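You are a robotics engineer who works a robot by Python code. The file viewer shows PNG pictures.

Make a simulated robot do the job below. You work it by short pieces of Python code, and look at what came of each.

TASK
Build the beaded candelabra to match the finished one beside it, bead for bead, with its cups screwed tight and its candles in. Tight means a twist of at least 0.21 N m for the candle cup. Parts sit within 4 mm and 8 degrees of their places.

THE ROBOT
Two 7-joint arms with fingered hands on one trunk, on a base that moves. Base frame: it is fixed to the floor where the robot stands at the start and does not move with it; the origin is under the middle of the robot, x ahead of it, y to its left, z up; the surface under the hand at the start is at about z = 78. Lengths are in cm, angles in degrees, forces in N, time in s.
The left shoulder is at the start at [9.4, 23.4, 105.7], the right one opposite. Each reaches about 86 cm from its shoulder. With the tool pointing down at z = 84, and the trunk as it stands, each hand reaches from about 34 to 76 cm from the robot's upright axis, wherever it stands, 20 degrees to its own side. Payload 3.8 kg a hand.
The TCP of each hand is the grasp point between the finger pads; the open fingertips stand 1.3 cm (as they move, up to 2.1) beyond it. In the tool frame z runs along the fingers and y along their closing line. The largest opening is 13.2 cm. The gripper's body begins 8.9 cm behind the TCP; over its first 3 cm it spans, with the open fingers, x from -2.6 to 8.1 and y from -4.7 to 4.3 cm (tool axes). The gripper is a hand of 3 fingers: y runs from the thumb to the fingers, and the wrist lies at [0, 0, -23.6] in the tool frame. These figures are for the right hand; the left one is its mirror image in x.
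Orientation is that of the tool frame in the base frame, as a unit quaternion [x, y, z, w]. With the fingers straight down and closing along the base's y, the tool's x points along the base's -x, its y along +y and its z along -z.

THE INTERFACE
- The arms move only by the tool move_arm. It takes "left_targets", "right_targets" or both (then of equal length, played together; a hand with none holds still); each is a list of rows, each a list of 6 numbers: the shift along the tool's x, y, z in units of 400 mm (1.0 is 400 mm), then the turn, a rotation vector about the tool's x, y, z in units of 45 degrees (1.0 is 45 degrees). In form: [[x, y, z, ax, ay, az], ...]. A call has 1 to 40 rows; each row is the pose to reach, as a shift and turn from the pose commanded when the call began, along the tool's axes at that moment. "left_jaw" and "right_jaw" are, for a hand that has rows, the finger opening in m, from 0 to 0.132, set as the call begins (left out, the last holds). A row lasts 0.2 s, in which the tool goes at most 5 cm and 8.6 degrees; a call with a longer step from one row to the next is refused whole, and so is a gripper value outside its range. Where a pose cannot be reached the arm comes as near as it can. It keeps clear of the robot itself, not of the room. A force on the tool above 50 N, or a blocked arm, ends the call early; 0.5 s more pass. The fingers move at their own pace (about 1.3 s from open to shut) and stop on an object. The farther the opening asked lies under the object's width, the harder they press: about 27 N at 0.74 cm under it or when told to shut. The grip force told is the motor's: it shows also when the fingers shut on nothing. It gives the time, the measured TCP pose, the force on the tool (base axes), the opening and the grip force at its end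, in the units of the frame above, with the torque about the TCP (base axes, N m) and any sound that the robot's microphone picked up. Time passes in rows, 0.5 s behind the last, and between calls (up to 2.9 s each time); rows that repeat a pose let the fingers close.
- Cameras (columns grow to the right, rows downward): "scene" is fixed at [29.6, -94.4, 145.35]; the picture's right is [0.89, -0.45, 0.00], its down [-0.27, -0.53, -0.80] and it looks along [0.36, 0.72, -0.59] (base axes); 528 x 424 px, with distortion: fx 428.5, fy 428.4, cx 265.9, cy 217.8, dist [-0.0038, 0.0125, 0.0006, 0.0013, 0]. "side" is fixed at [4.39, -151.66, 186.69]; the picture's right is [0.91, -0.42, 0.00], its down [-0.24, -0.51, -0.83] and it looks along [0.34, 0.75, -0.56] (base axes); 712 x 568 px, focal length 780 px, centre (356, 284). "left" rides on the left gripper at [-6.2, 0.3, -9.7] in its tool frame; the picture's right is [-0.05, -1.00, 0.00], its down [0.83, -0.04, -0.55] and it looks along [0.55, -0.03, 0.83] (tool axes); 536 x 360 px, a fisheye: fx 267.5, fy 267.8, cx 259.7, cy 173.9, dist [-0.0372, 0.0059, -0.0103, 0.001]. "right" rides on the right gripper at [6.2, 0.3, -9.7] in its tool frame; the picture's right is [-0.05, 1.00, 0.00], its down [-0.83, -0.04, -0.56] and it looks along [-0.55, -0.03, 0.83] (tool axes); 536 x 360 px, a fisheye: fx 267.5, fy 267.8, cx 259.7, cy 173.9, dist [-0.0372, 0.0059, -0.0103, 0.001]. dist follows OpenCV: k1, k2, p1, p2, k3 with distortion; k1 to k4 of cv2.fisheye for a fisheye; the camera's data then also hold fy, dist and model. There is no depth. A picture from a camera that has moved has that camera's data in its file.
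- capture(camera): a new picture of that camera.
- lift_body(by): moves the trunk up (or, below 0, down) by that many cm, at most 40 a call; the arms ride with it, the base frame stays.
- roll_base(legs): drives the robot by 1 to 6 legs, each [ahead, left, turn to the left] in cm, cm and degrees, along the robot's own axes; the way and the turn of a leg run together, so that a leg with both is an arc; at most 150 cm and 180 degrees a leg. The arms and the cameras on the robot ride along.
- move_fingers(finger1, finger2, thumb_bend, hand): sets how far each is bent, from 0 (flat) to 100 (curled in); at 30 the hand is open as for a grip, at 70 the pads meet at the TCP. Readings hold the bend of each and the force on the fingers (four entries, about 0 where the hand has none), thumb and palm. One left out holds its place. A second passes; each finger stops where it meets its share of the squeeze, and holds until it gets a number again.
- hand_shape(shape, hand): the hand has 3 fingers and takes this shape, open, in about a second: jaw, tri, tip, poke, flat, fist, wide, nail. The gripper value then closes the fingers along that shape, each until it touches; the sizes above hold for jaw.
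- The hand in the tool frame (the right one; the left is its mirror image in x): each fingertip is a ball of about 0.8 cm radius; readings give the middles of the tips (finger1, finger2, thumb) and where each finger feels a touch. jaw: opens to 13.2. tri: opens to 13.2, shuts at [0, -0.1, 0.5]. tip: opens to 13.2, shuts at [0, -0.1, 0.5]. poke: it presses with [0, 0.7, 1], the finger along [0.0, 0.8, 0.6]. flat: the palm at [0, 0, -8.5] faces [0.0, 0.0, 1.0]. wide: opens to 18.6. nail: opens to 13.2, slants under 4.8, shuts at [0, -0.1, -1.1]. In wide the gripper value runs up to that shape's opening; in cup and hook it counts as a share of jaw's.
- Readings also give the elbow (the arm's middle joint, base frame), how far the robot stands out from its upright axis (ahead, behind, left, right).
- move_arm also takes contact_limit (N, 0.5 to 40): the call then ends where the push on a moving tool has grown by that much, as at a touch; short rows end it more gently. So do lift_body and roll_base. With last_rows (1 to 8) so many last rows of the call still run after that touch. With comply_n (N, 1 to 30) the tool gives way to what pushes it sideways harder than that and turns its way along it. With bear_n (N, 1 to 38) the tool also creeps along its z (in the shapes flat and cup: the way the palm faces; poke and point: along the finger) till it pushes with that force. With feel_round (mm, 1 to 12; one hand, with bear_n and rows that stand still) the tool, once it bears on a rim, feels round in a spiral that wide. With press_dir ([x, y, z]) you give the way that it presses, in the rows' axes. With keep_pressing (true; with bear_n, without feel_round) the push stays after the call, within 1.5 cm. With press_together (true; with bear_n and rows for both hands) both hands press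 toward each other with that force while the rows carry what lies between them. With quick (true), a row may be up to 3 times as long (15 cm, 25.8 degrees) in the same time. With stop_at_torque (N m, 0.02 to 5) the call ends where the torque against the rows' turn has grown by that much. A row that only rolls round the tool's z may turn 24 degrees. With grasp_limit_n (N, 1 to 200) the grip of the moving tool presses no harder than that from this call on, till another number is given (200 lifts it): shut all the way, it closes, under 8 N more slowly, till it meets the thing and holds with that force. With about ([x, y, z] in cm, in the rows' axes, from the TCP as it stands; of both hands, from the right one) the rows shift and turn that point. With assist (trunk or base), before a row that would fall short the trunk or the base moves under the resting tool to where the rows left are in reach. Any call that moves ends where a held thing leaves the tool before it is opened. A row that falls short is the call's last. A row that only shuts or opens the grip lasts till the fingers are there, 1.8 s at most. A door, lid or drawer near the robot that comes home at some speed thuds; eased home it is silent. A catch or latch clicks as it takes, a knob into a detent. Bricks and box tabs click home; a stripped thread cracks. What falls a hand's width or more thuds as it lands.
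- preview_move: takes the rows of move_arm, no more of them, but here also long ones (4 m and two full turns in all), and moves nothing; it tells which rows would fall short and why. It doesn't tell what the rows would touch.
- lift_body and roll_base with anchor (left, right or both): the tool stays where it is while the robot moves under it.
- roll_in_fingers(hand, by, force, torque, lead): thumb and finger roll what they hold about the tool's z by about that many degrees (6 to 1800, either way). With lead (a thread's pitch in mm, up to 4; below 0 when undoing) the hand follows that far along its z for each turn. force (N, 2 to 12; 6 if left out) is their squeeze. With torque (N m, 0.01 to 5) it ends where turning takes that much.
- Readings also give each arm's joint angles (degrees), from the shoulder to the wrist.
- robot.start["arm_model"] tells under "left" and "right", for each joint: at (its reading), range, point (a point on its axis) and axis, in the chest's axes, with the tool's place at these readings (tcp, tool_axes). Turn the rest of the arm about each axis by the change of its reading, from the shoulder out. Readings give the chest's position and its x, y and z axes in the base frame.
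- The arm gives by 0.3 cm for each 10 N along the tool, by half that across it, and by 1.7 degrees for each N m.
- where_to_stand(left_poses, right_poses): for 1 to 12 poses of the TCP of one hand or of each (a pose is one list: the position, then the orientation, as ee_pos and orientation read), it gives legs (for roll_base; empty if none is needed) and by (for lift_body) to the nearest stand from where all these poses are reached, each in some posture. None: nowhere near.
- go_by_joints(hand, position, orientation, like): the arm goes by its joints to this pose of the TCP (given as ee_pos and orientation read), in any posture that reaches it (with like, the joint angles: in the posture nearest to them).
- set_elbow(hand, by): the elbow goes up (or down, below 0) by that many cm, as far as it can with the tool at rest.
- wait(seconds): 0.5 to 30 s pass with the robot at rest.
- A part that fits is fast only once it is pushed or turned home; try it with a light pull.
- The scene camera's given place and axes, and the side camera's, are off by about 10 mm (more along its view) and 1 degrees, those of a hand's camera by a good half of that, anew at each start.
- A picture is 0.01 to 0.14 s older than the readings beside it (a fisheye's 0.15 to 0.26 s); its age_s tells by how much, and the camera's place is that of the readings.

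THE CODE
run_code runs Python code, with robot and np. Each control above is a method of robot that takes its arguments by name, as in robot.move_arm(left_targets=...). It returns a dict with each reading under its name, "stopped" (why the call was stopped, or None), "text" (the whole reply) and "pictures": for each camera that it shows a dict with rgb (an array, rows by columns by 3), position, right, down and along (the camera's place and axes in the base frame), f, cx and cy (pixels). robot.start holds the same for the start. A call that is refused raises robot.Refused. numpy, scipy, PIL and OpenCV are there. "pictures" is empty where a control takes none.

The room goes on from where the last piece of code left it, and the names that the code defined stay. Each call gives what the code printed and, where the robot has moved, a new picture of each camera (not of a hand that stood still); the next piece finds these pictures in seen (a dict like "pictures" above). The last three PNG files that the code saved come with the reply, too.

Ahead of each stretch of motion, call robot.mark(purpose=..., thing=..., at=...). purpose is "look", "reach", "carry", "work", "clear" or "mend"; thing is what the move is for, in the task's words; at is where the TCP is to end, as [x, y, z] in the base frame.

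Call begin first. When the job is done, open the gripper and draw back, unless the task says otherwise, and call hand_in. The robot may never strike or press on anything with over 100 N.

Request:
begin()

```text
The code runs in /workdir/runs/start0.
t: 0.0
left_ee_pos: [43.93, 1.9, 99.57]
left_orientation: [0.0, 1.0, 0.001, 0.001]
left_force: [-0.4, 0.0, 0.7]
left_torque: [-0.02, -0.01, 0.0]
left_width: 13.19
left_gripper_force: 0.1
left_shape: jaw
left_bend: [30.0, 30.0, 30.0]
left_finger forces: [0.0, 0.1, 0.1, 0.1, 0.1, 0.0]
left_fingertips: [[-1.23, 7.46, 0.54], [1.22, 7.36, 0.55], [0.01, -7.51, 0.44]]
left_joint angles: [121.4, 41.9, -51.7, 100.5, -77.4, 113.1, -0.5]
left_elbow: [41.05, 29.0, 111.08]
right_ee_pos: [36.55, -24.55, 99.73]
right_orientation: [0.0, 1.0, 0.0, 0.0]
right_force: [-0.4, -0.1, -0.8]
right_torque: [-0.02, 0.0, 0.0]
right_width: 13.17
right_gripper_force: 0.0
right_shape: jaw
right_bend: [30.0, 30.0, 30.0]
right_finger forces: [0.0, 0.0, 0.0, 0.0, 0.0, 0.1]
right_fingertips: [[1.16, 7.36, 0.52], [-1.21, 7.36, 0.5], [0.03, -7.56, 0.32]]
right_joint angles: [98.0, 82.5, -26.9, 127.5, 118.4, -115.2, -13.0]
right_elbow: [27.97, -49.79, 109.21]
trunk travel left (down, up): [-35.0, 13.2]
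robot x, y, heading: [0.39, 0.18, 0.2]
stands out: [52.6, 28.0, 35.6, 56.9]
chest position: [4.74, 0.01, 104.91]
chest axes: [[0.874, 0.0, -0.4859], [0.0, 1.0, 0.0], [0.4859, 0.0, 0.874]]
at 0 s; pictures: scene, right, left, side
```

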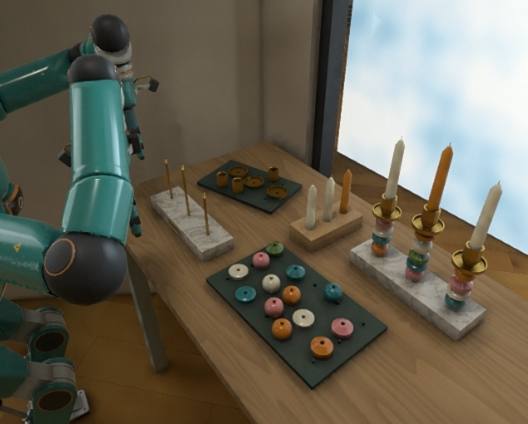

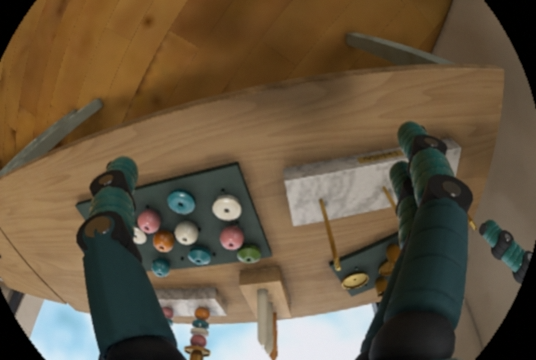

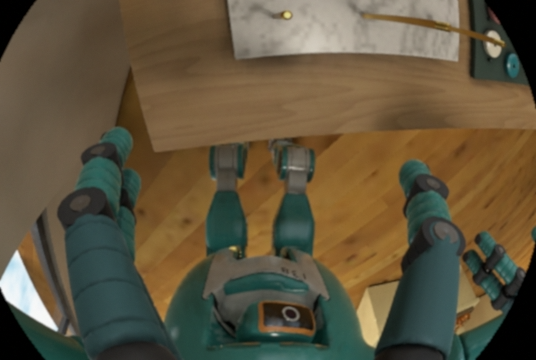

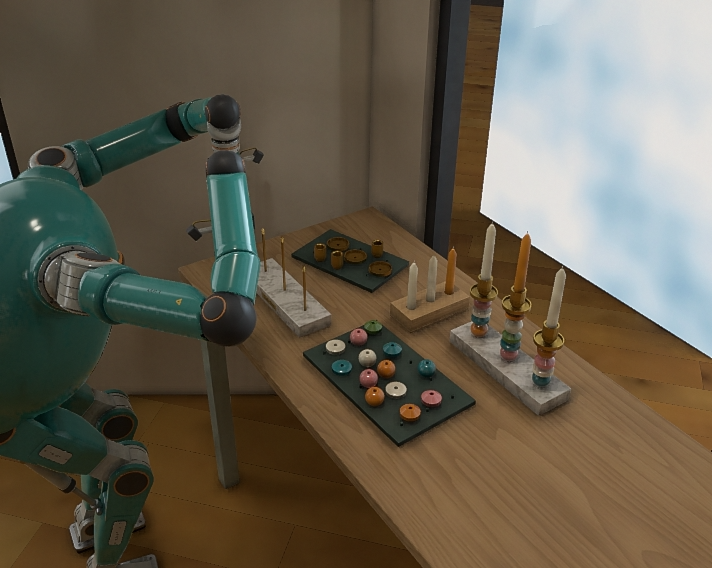

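```python
import numpy as np, cv2, os
from PIL import Image
print(os.getcwd(), os.listdir('.'))
S=robot.start
print(S.keys())
for k,v in S['pictures'].items():
    print(k,{a:(b if a!='rgb' else b.shape) for a,b in v.items()})
print(S['arm_model'])
def crop(p,x0,y0,x1,y1,s,name):
    im=Image.fromarray(p['rgb'] if isinstance(p,dict) else p).crop((x0,y0,x1,y1)).resize((int((x1-x0)*s),int((y1-y0)*s)),Image.BICUBIC)
    im.save(name); return im
P=S['pictures']
crop(P['scene'],340,120,520,350,5,'a.png')
crop(P['side'],440,210,590,420,6,'b.png')
crop(P['side'],240,210,490,450,4,'c.png')
```

```text
/workdir/runs/start0 ['now.json', '.link', '.new', '.mark', '.shown', 'printed.txt', 'pics']
dict_keys(['stopped', 'text', 't', 'left_ee_pos', 'left_orientation', 'left_force', 'left_torque', 'left_width', 'left_gripper_force', 'left_shape', 'left_bend', 'left_finger forces', 'left_fingertips', 'left_joint angles', 'left_elbow', 'right_ee_pos', 'right_orientation', 'right_force', 'right_torque', 'right_width', 'right_gripper_force', 'right_shape', 'right_bend', 'right_finger forces', 'right_fingertips', 'right_joint angles', 'right_elbow', 'trunk travel left (down, up)', 'robot x, y, heading', 'stands out', 'chest position', 'chest axes', 'pictures', 'arm_model'])
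scene {'position': array([ 29.6 , -94.4 , 145.35]), 'right': array([ 0.892, -0.452,  0.   ]), 'down': array([-0.2688, -0.5304, -0.804 ]), 'along': array([ 0.3634,  0.7172, -0.5946]), 'f': 428.5, 'cx': 265.9, 'cy': 217.8, 'fy': 428.4, 'dist': array([-0.0038,  0.0125,  0.0006,  0.0013,  0.    ]), 'model': 'radial', 'age_s': 0.046, 'rgb': (424, 528, 3)}
right {'position': array([ 30.12, -24.43, 109.43]), 'right': array([ 5.100e-02,  9.987e-01, -4.000e-04]), 'down': array([ 0.8302, -0.0421,  0.5559]), 'along': array([ 0.5551, -0.0287, -0.8312]), 'f': 267.5, 'cx': 259.7, 'cy': 173.9, 'fy': 267.8, 'dist': array([-0.0372,  0.0059, -0.0103,  0.001 ]), 'model': 'fisheye', 'age_s': 0.218, 'rgb': (360, 536, 3)}
left {'position': array([ 50.2 ,   2.36, 109.48]), 'right': array([ 5.320e-02, -9.985e-01,  8.000e-04]), 'down': array([-0.8311, -0.0438,  0.5544]), 'along': array([-0.5536, -0.0301, -0.8323]), 'f': 267.5, 'cx': 259.7, 'cy': 173.9, 'fy': 267.8, 'dist': array([-0.0372,  0.0059, -0.0103,  0.001 ]), 'model': 'fisheye', 'age_s': 0.197, 'rgb': (360, 536, 3)}
side {'position': array([   4.39, -151.66,  186.69]), 'right': array([ 0.9086, -0.4177,  0.    ]), 'down': array([-0.2357, -0.5128, -0.8255]), 'along': array([ 0.3448,  0.7501, -0.5644]), 'f': 780.3, 'cx': 356.0, 'cy': 284.0, 'age_s': 0.044, 'rgb': (568, 712, 3)}
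{'left': {'at': [121.43, 41.86, -51.68, 100.46, -77.4, 113.06, -0.45], 'range': [[-66.0, 170.0], [-23.0, 147.0], [-147.0, 147.0], [2.0, 144.0], [-164.0, 164.0], [-115.0, 115.0], [-172.0, 172.0]], 'point': [[2.0, 17.39, 0.0], [3.74, 23.37, 2.96], [11.24, 25.88, 8.54], [28.61, 29.09, 22.89], [29.09, 20.6, 28.1], [25.37, 1.98, 35.1], [28.04, 1.98, 30.29]], 'axis': [[0.0, -0.9553, -0.2955], [-0.5214, -0.2522, 0.8152], [-0.7754, -0.2587, -0.576], [0.6299, -0.3804, -0.6772], [0.184, 0.9201, -0.3457], [0.8738, 0.008, 0.4863], [-0.4863, -0.0001, 0.8738]], 'slides': [False, False, False, False, False, False, False], 'tcp': [36.86, 1.98, 14.45], 'tool_axes': [[-0.8738, -0.0001, -0.4863], [-0.0002, 1.0, 0.0], [0.4863, 0.0001, -0.8738]]}, 'right': {'at': [98.01, 82.53, -26.85, 127.53, 118.43, -115.17, -13.04], 'range': [[-66.0, 170.0], [-23.0, 147.0], [-147.0, 147.0], [2.0, 144.0], [-164.0, 164.0], [-115.0, 115.0], [-172.0, 172.0]], 'point': [[2.0, -17.39, 0.0], [4.02, -23.6, 2.22], [8.02, -31.84, 5.36], [18.17, -49.69, 15.16], [19.39, -42.46, 21.93], [18.82, -24.62, 31.46], [21.49, -24.62, 26.66]], 'axis': [[0.0, -0.9553, 0.2955], [0.1394, -0.2926, -0.946], [0.4131, -0.851, 0.3241], [-0.8659, -0.2568, 0.4293], [-0.0279, 0.8817, 0.4711], [0.8515, -0.2259, 0.4733], [0.4859, 0.0001, -0.874]], 'slides': [False, False, False, False, False, False, False], 'tcp': [30.3, -24.62, 10.8], 'tool_axes': [[-0.874, 0.0002, -0.4859], [0.0002, 1.0, 0.0002], [0.4859, 0.0001, -0.874]]}}
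at 0 s; pictures: a.png, b.png, c.png
```

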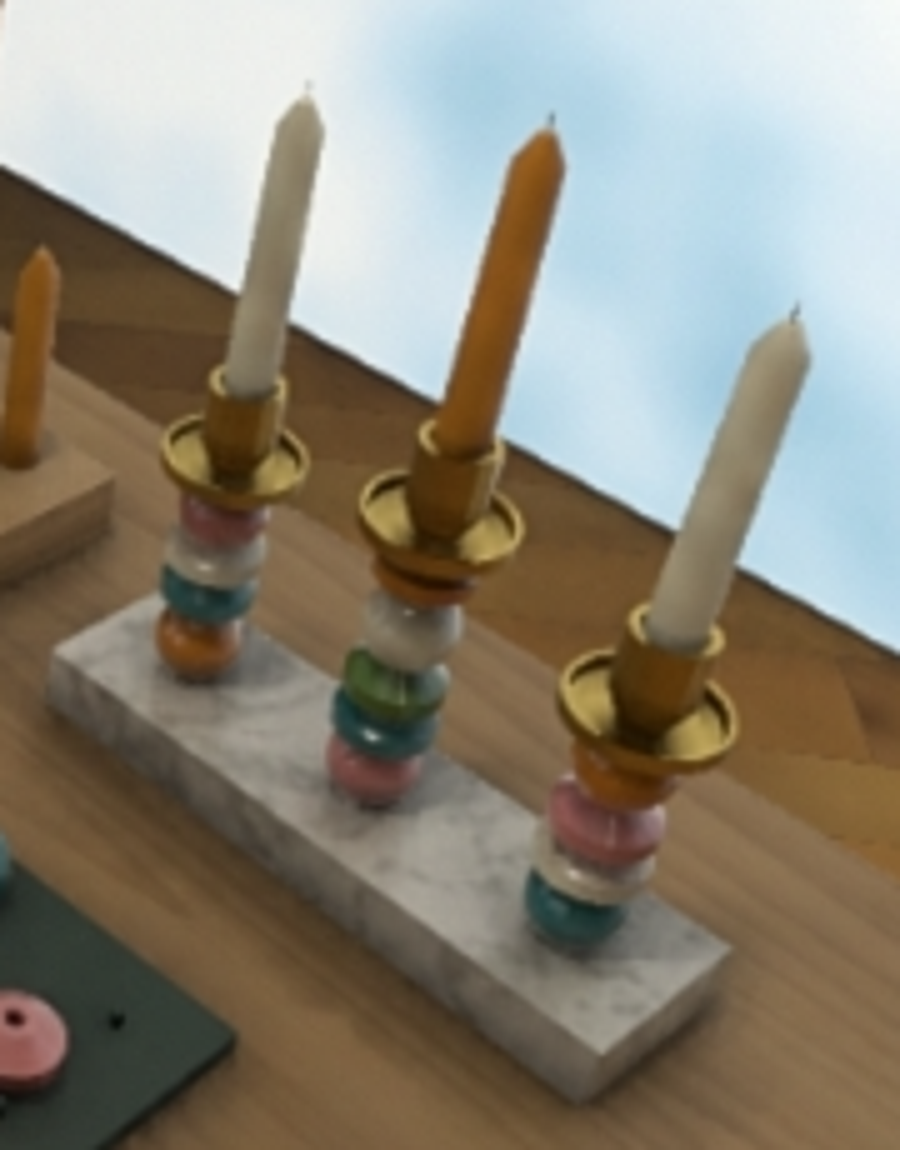

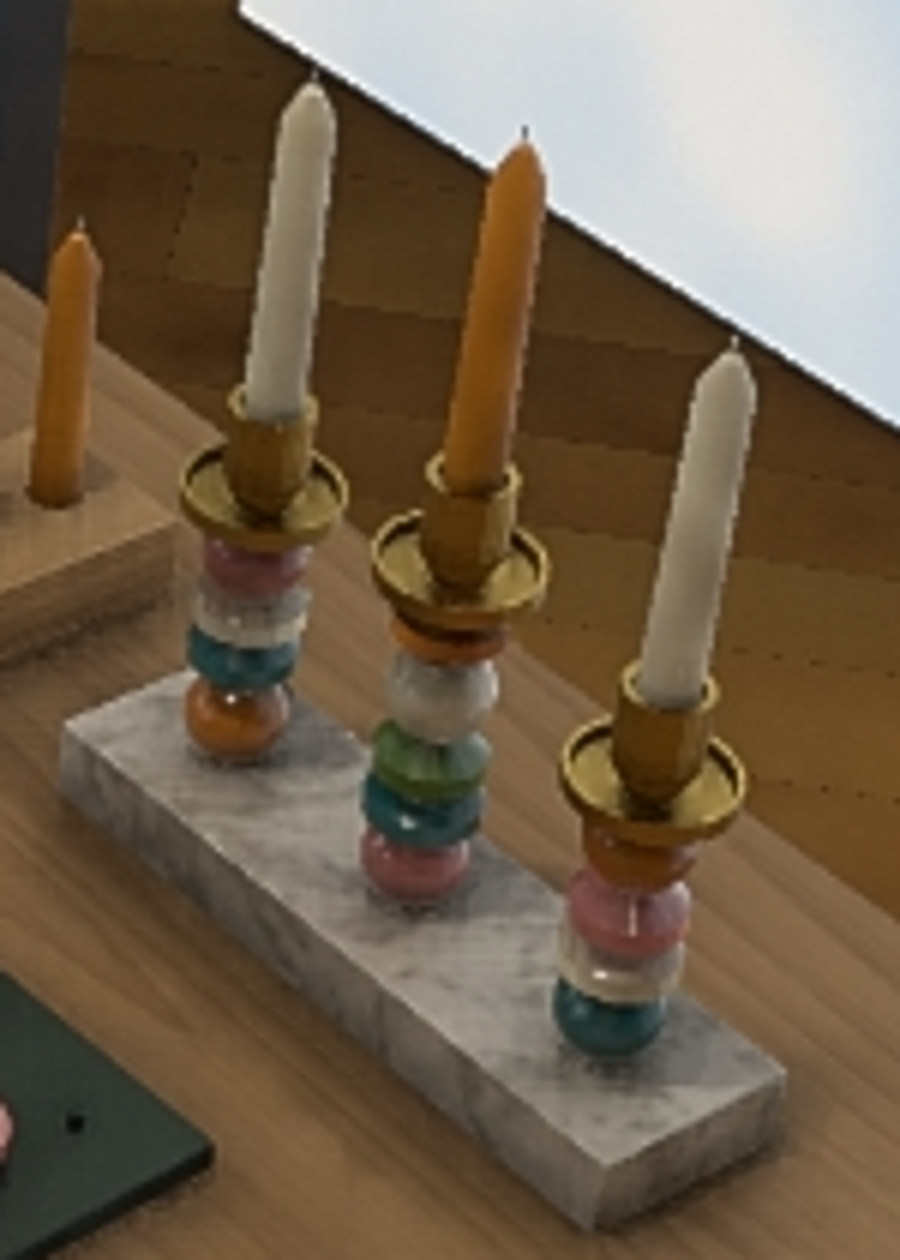

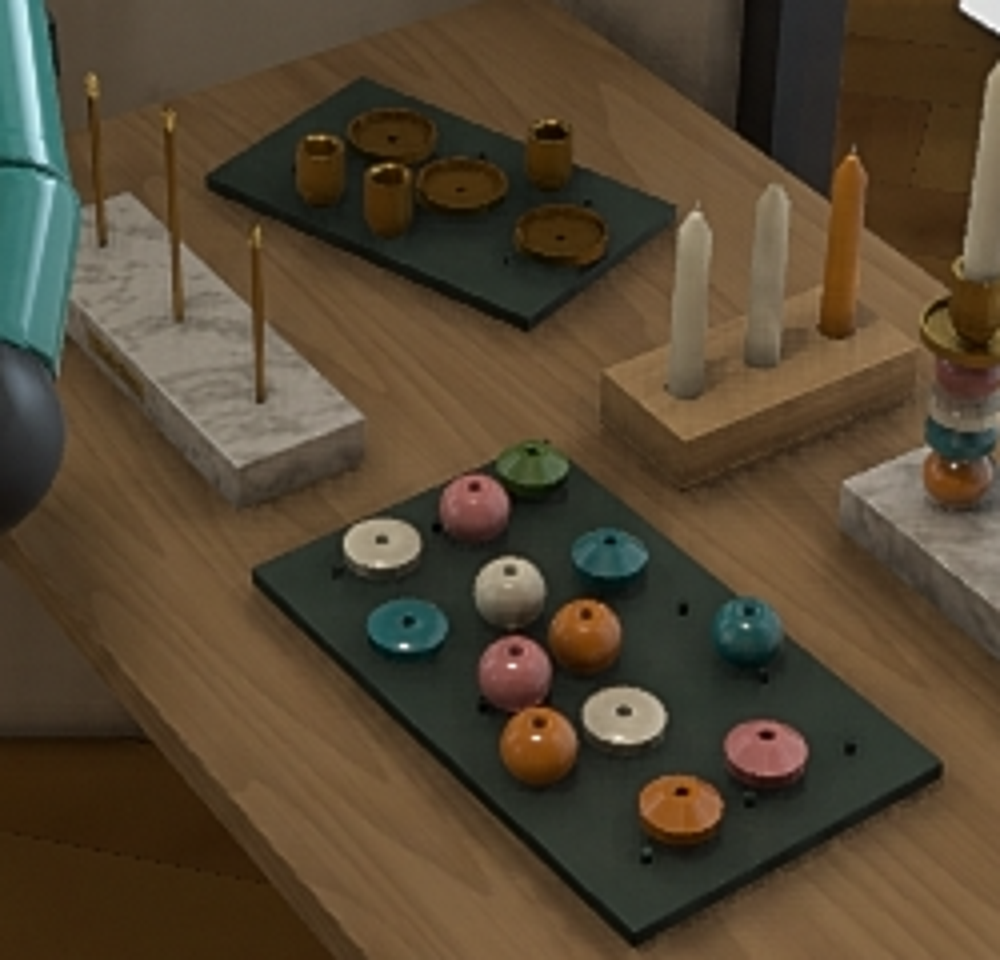

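```python
r1=robot.capture(camera='side'); 
print(r1.keys())
a=r1['pictures']['side']['rgb'].astype(float); b=P['side']['rgb'].astype(float)
print(np.abs(a-b).mean())
crop(P['right'],60,130,480,360,3,'a.png')
crop(P['left'],200,0,536,120,4,'b.png')
crop(P['scene'],140,140,400,400,4,'c.png')
```

```text
dict_keys(['stopped', 'text', 'taken', 'pictures'])
0.8008717096587012
at 0 s; pictures: a.png, b.png, c.png
```

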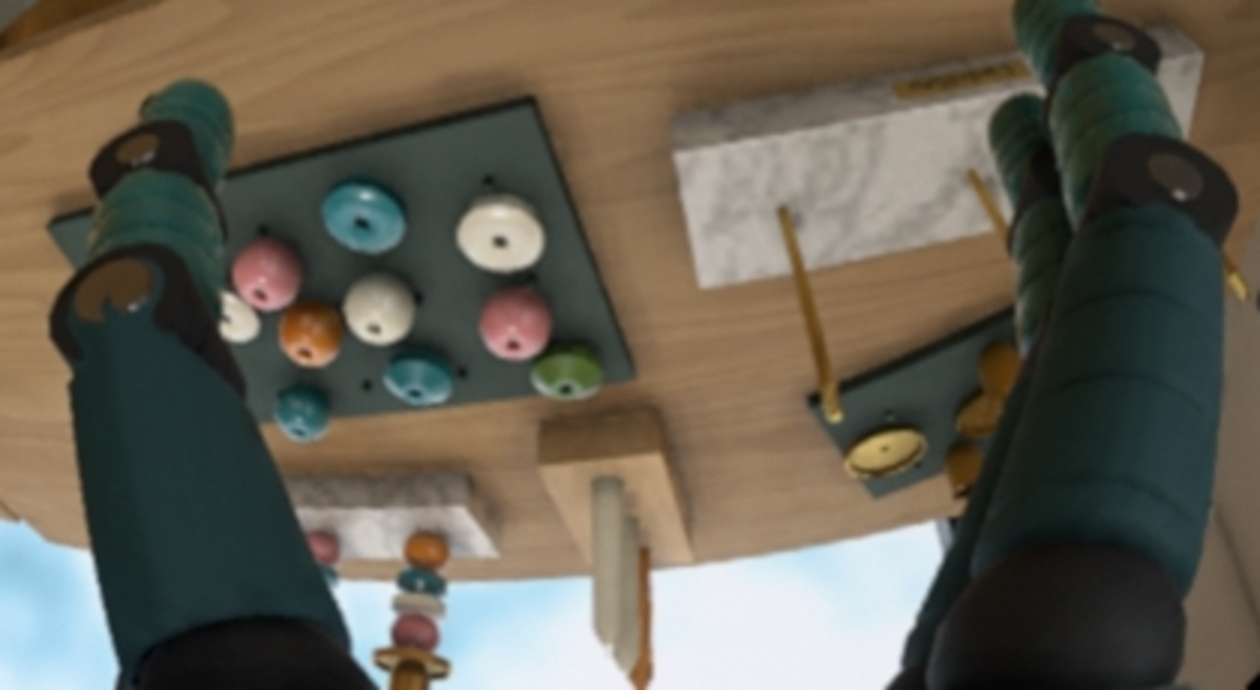

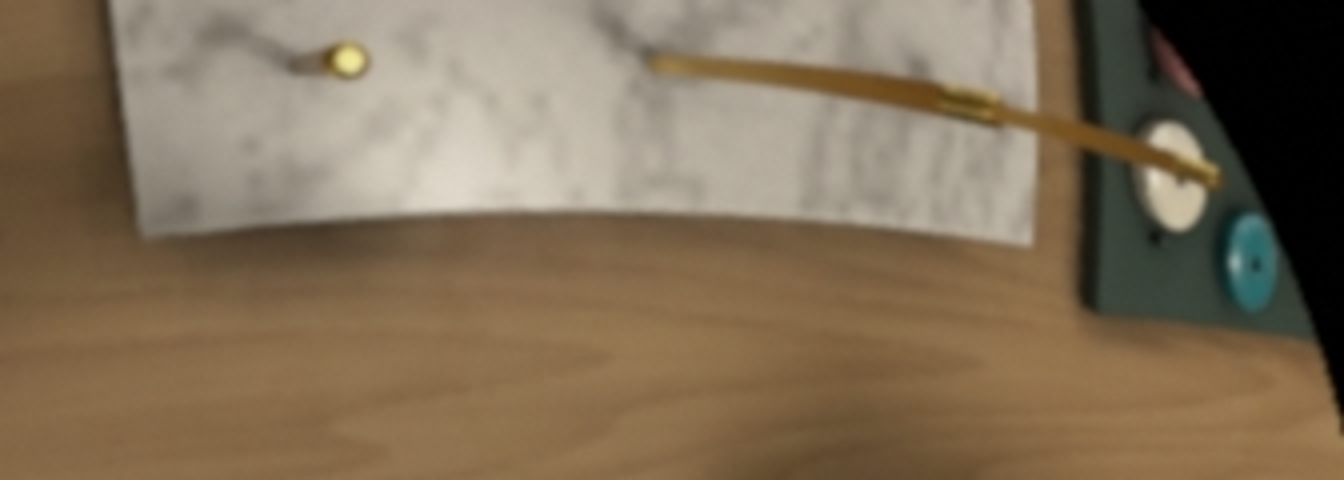

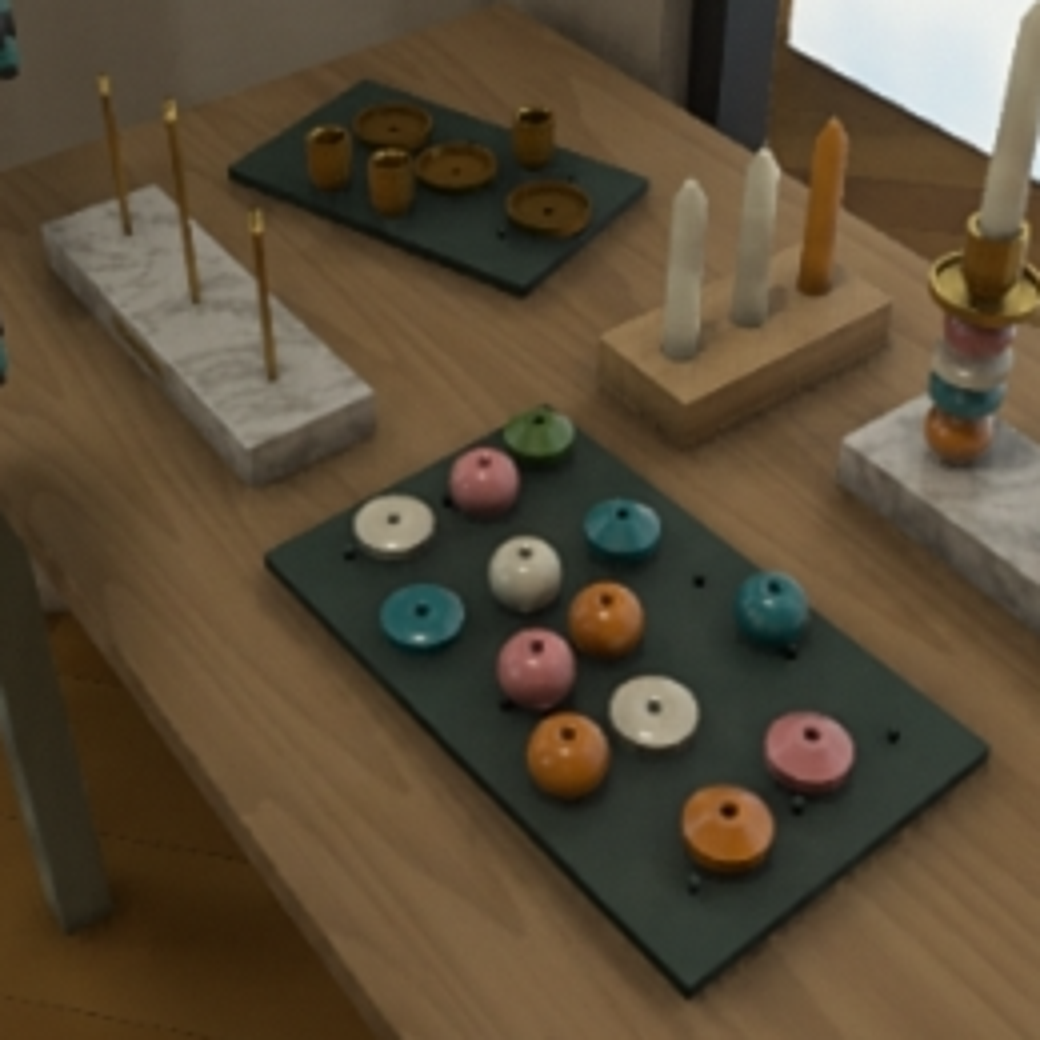

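```python
import pickle, time
from scipy.spatial.transform import Rotation as Rot
from scipy.optimize import least_squares
def avgcap(cam,n=12):
    acc=None
    for i in range(n):
        p=robot.capture(camera=cam)['pictures'][cam]
        acc=p['rgb'].astype(float) if acc is None else acc+p['rgb']
    p=dict(p); p['f32']=acc/n; p['rgb']=np.clip(acc/n+0.5,0,255).astype(np.uint8)
    return p
t0=time.time()
A0={c:avgcap(c) for c in ['scene','side','left','right']}
print(time.time()-t0)
def camRT(p):
    R=np.array([p['right'],p['down'],p['along']],float)
    u,s,vt=np.linalg.svd(R); R=u@vt
    return R,np.array(p['position'],float)
def projc(p,Xc):
    Xc=np.atleast_2d(Xc)
    fx=p['f']; fy=p.get('fy',fx)
    if p.get('model')=='fisheye':
        r=np.hypot(Xc[:,0],Xc[:,1]); th=np.arctan2(r,Xc[:,2]); k=p['dist']
        td=th*(1+k[0]*th**2+k[1]*th**4+k[2]*th**6+k[3]*th**8)
        s=td/np.maximum(r,1e-9)
        return np.c_[fx*Xc[:,0]*s+p['cx'],fy*Xc[:,1]*s+p['cy']]
    x=Xc[:,0]/Xc[:,2]; y=Xc[:,1]/Xc[:,2]
    if 'dist' in p:
        k1,k2,p1,p2,k3=p['dist']; r2=x*x+y*y; g=1+k1*r2+k2*r2**2+k3*r2**3
        x,y=x*g+2*p1*x*y+p2*(r2+2*x*x), y*g+p1*(r2+2*y*y)+2*p2*x*y
    return np.c_[fx*x+p['cx'],fy*y+p['cy']]
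def rayc(p,uv):
    uv=np.atleast_2d(np.array(uv,float)); fx=p['f']; fy=p.get('fy',fx)
    x=(uv[:,0]-p['cx'])/fx; y=(uv[:,1]-p['cy'])/fy
    if p.get('model')=='fisheye':
        td=np.hypot(x,y); th=td.copy(); k=p['dist']
        for i in range(20):
            f=th*(1+k[0]*th**2+k[1]*th**4+k[2]*th**6+k[3]*th**8)-td
            df=1+3*k[0]*th**2+5*k[1]*th**4+7*k[2]*th**6+9*k[3]*th**8
            th=th-f/df
        s=np.sin(th)/np.maximum(td,1e-9)
        return np.c_[x*s,y*s,np.cos(th)]
    if 'dist' in p:
        K=np.array([[fx,0,p['cx']],[0,fy,p['cy']],[0,0,1]])
        q=cv2.undistortPoints(uv.reshape(-1,1,2),K,np.array(p['dist'])).reshape(-1,2); x,y=q[:,0],q[:,1]
    d=np.c_[x,y,np.ones_like(x)]; return d/np.linalg.norm(d,axis=1)[:,None]
def proj(p,X):
    R,c=camRT(p); return projc(p,(np.atleast_2d(X)-c)@R.T)
def ray(p,uv):
    R,c=camRT(p); return c,rayc(p,uv)@R
def onz(p,uv,z):
    c,d=ray(p,uv); return c+d*((z-c[2])/d[:,2])[:,None]
def tri(obs):
    A=np.zeros((3,3)); b=np.zeros(3)
    for p,uv in obs:
        c,d=ray(p,uv); d=d[0]; M=np.eye(3)-np.outer(d,d); A+=M; b+=M@c
    return np.linalg.solve(A,b)
from PIL import ImageDraw
def gcrop(p,x0,y0,x1,y1,s,name,step=10,pts=None,gain=1.0,gam=1.0):
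    src=p['f32'] if 'f32' in p else p['rgb'].astype(float)
    src=255*np.clip(src*gain/255,0,1)**gam
    M=np.array([[s,0,-(x0)*s],[0,s,-(y0)*s]],float)   # pixel centre (x0,y0) -> out (0,0)
    im=cv2.warpAffine(src.astype(np.float32),M,(int((x1-x0)*s),int((y1-y0)*s)),flags=cv2.INTER_CUBIC)
    im=Image.fromarray(np.clip(im,0,255).astype(np.uint8)); d=ImageDraw.Draw(im)
    if step:
      for x in range(int(np.ceil(x0/step)*step),int(x1),step):
        d.line([((x-x0)*s,0),((x-x0)*s,8)],fill=(255,255,0)); d.text(((x-x0)*s+2,8),str(x),fill=(255,255,0))
      for y in range(int(np.ceil(y0/step)*step),int(y1),step):
        d.line([(0,(y-y0)*s),(8,(y-y0)*s)],fill=(255,255,0)); d.text((10,(y-y0)*s-4),str(y),fill=(255,255,0))
    if pts is not None:
        for u,v in np.atleast_2d(pts):
            X,Y=(u-x0)*s,(v-y0)*s; d.ellipse([X-1.5,Y-1.5,X+1.5,Y+1.5],fill=(255,0,0))
    if name: im.save(name)
    return im
gcrop(A0['side'],460,280,570,400,9,'a.png',gam=0.8)
gcrop(A0['scene'],355,195,495,320,8,'b.png',gam=0.8)
gcrop(A0['right'],140,270,240,360,10,'c.png',gam=0.8)
```

```text
14.198070764541626
at 0 s; pictures: a.png, b.png, c.png
```

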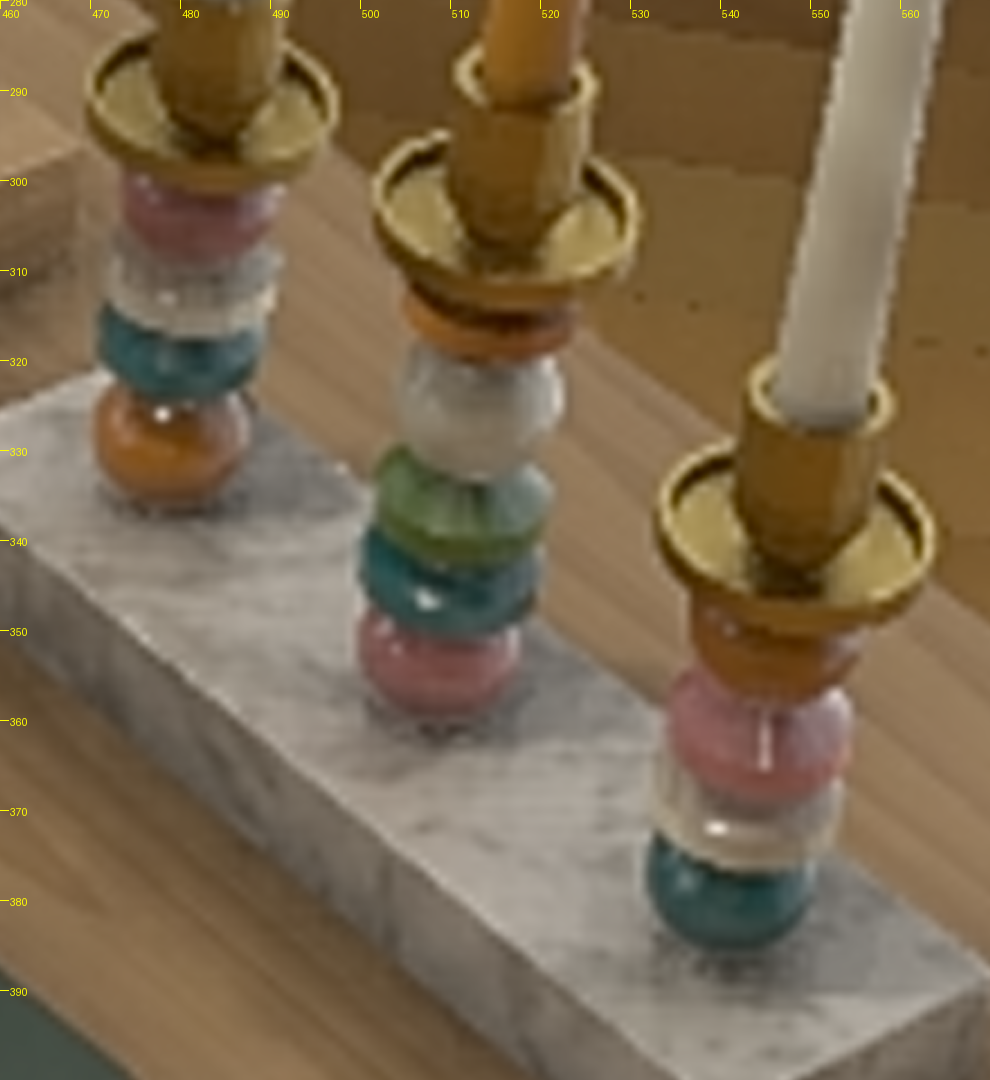

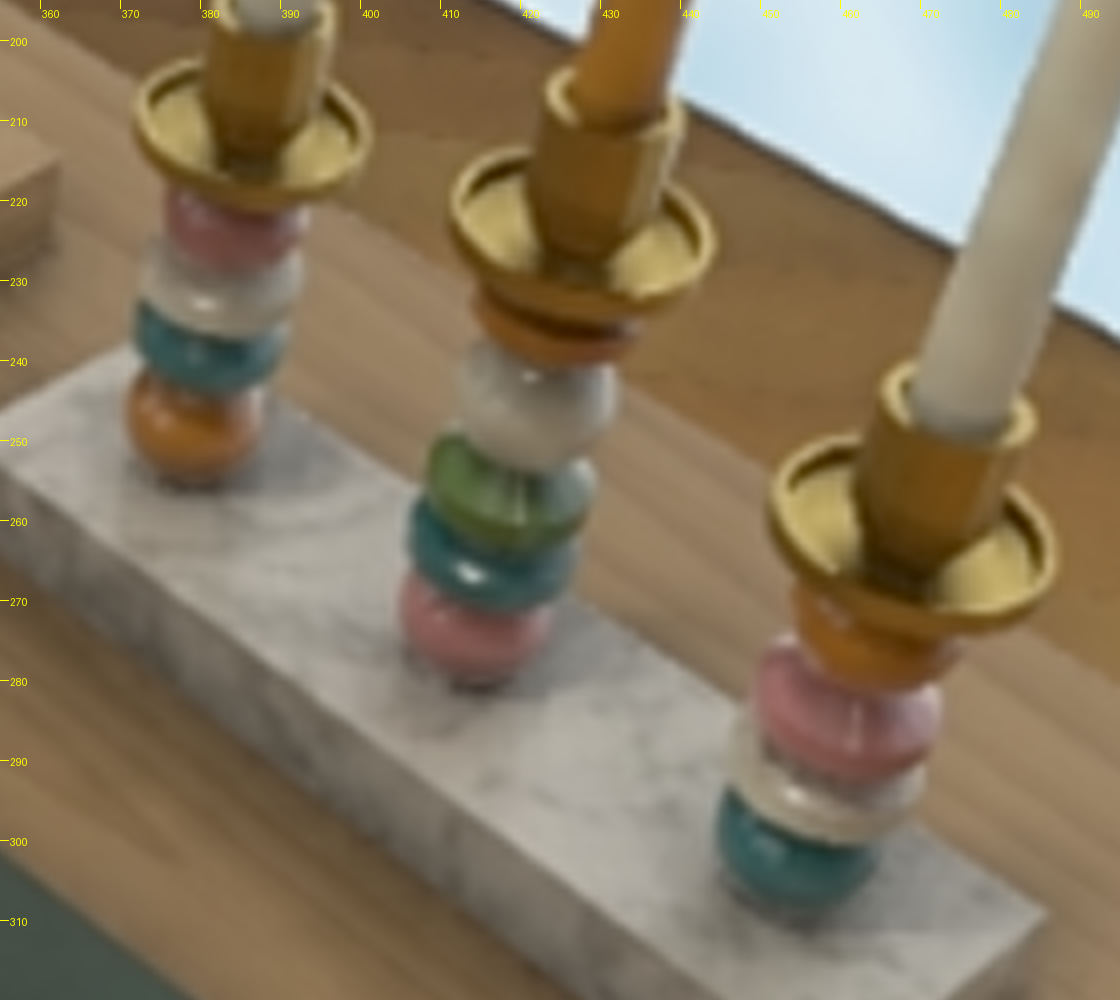

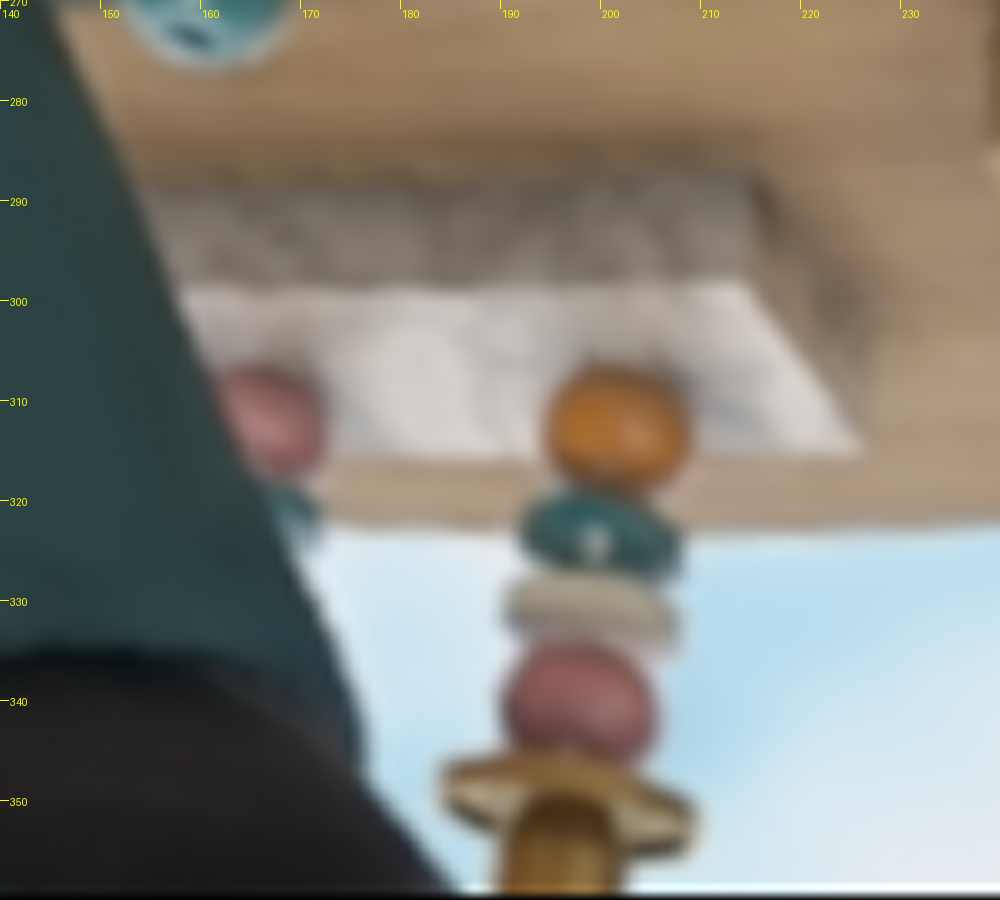

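```python
gcrop(A0['side'],250,220,420,345,7,'a.png',gam=0.8)
gcrop(A0['scene'],145,150,310,268,7,'b.png',gam=0.8)
gcrop(A0['right'],270,130,490,310,5.5,'c.png',gam=0.8)
```

```text
at 0 s; pictures: a.png, b.png, c.png
```

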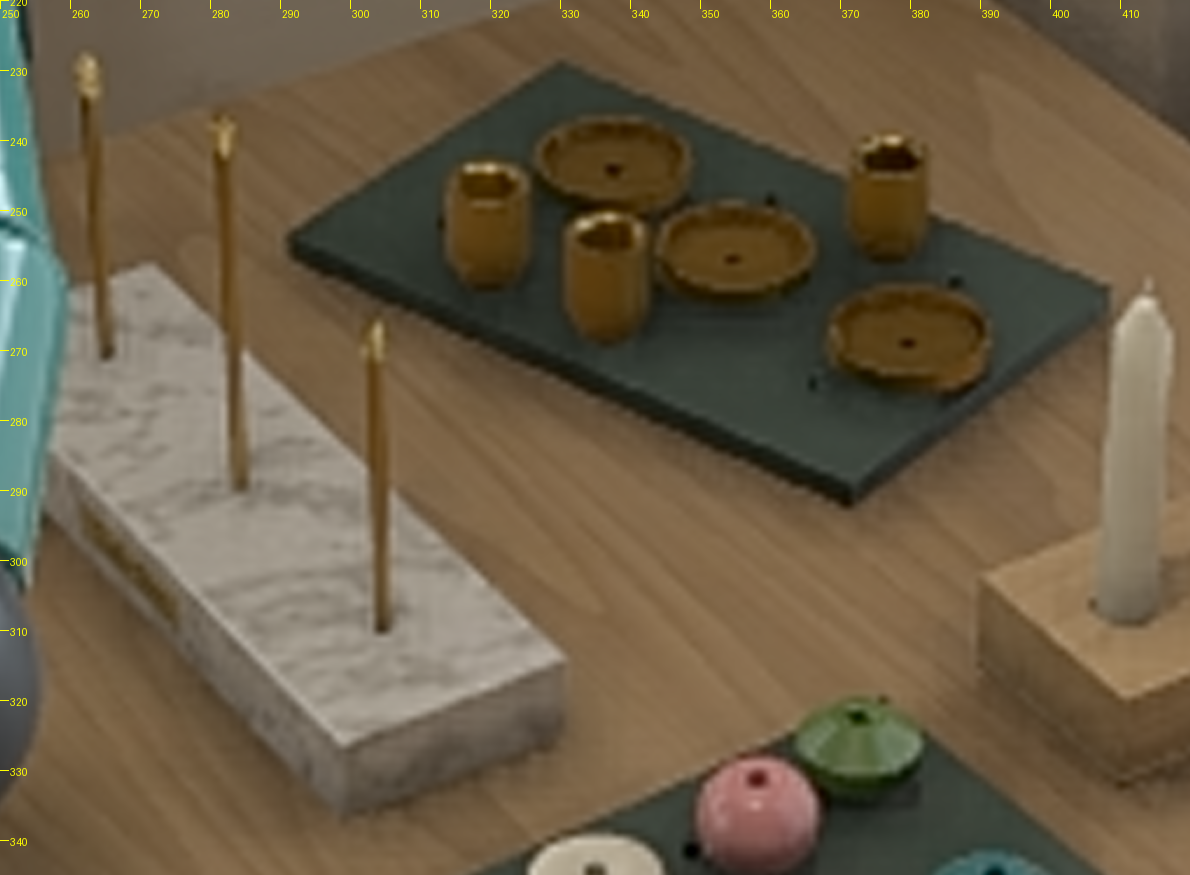

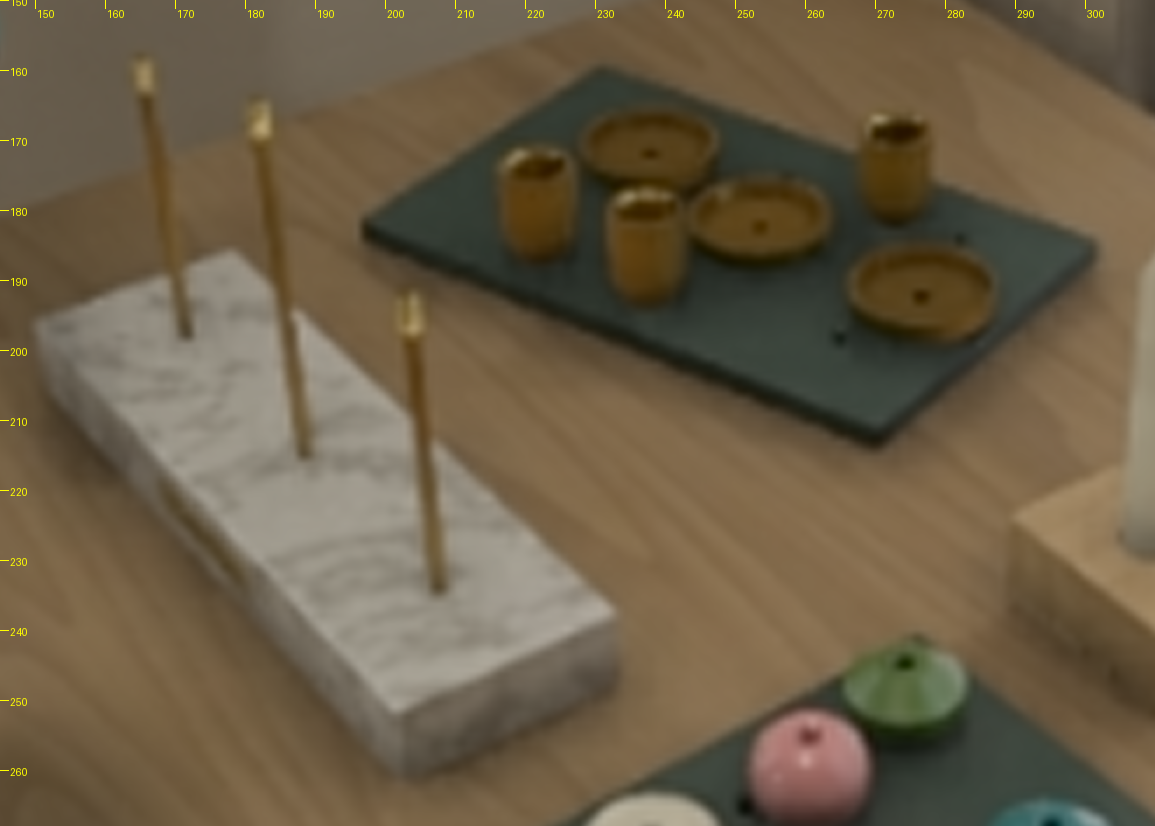

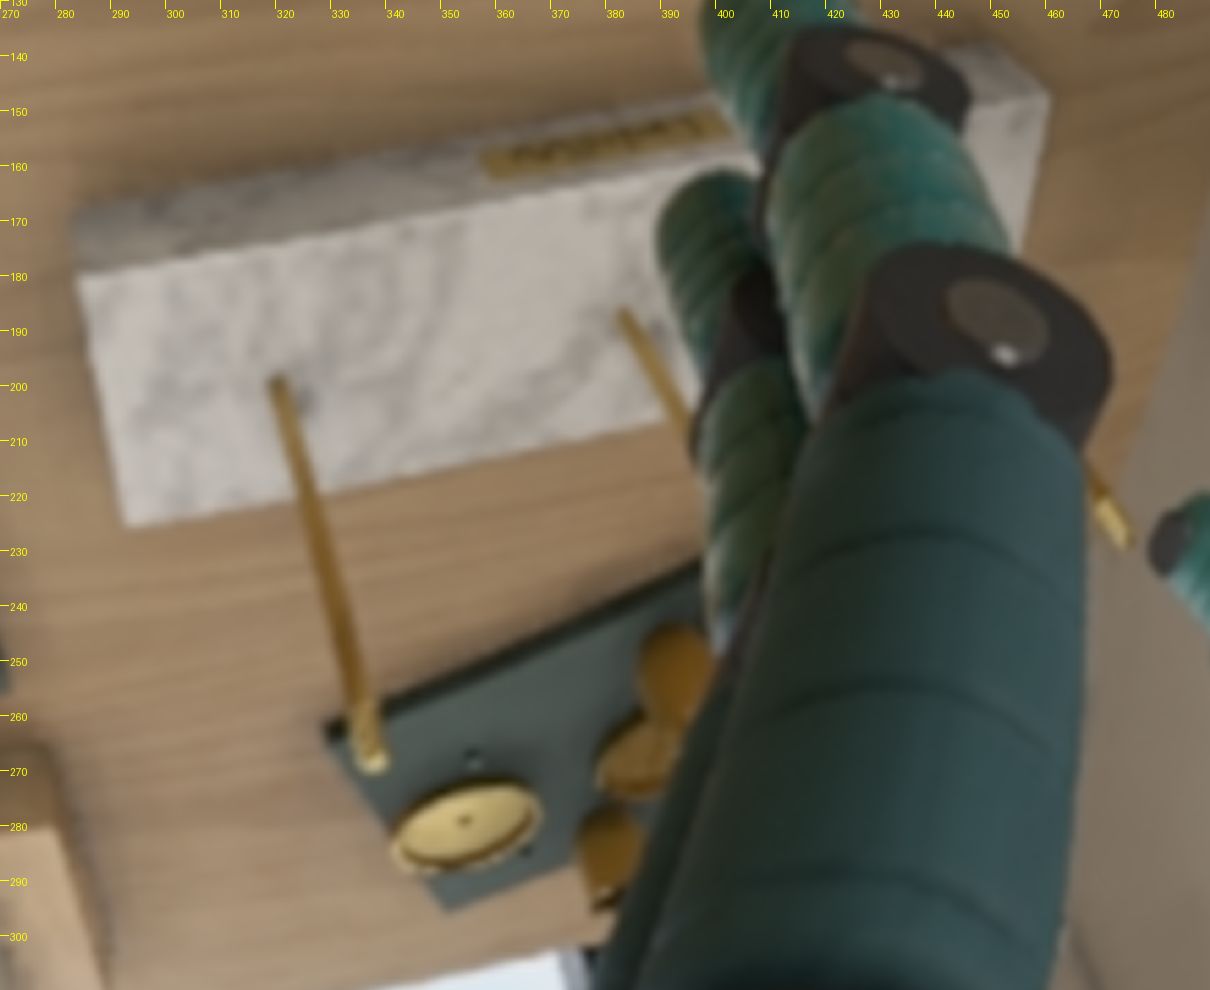

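```python
gcrop(A0['side'],298,312,482,450,6.5,'a.png',gam=0.8)
gcrop(A0['scene'],200,235,395,395,6,'b.png',gam=0.8)
gcrop(A0['right'],70,155,280,290,6,'c.png',gam=0.8)
```

```text
at 0 s; pictures: a.png, b.png, c.png
```

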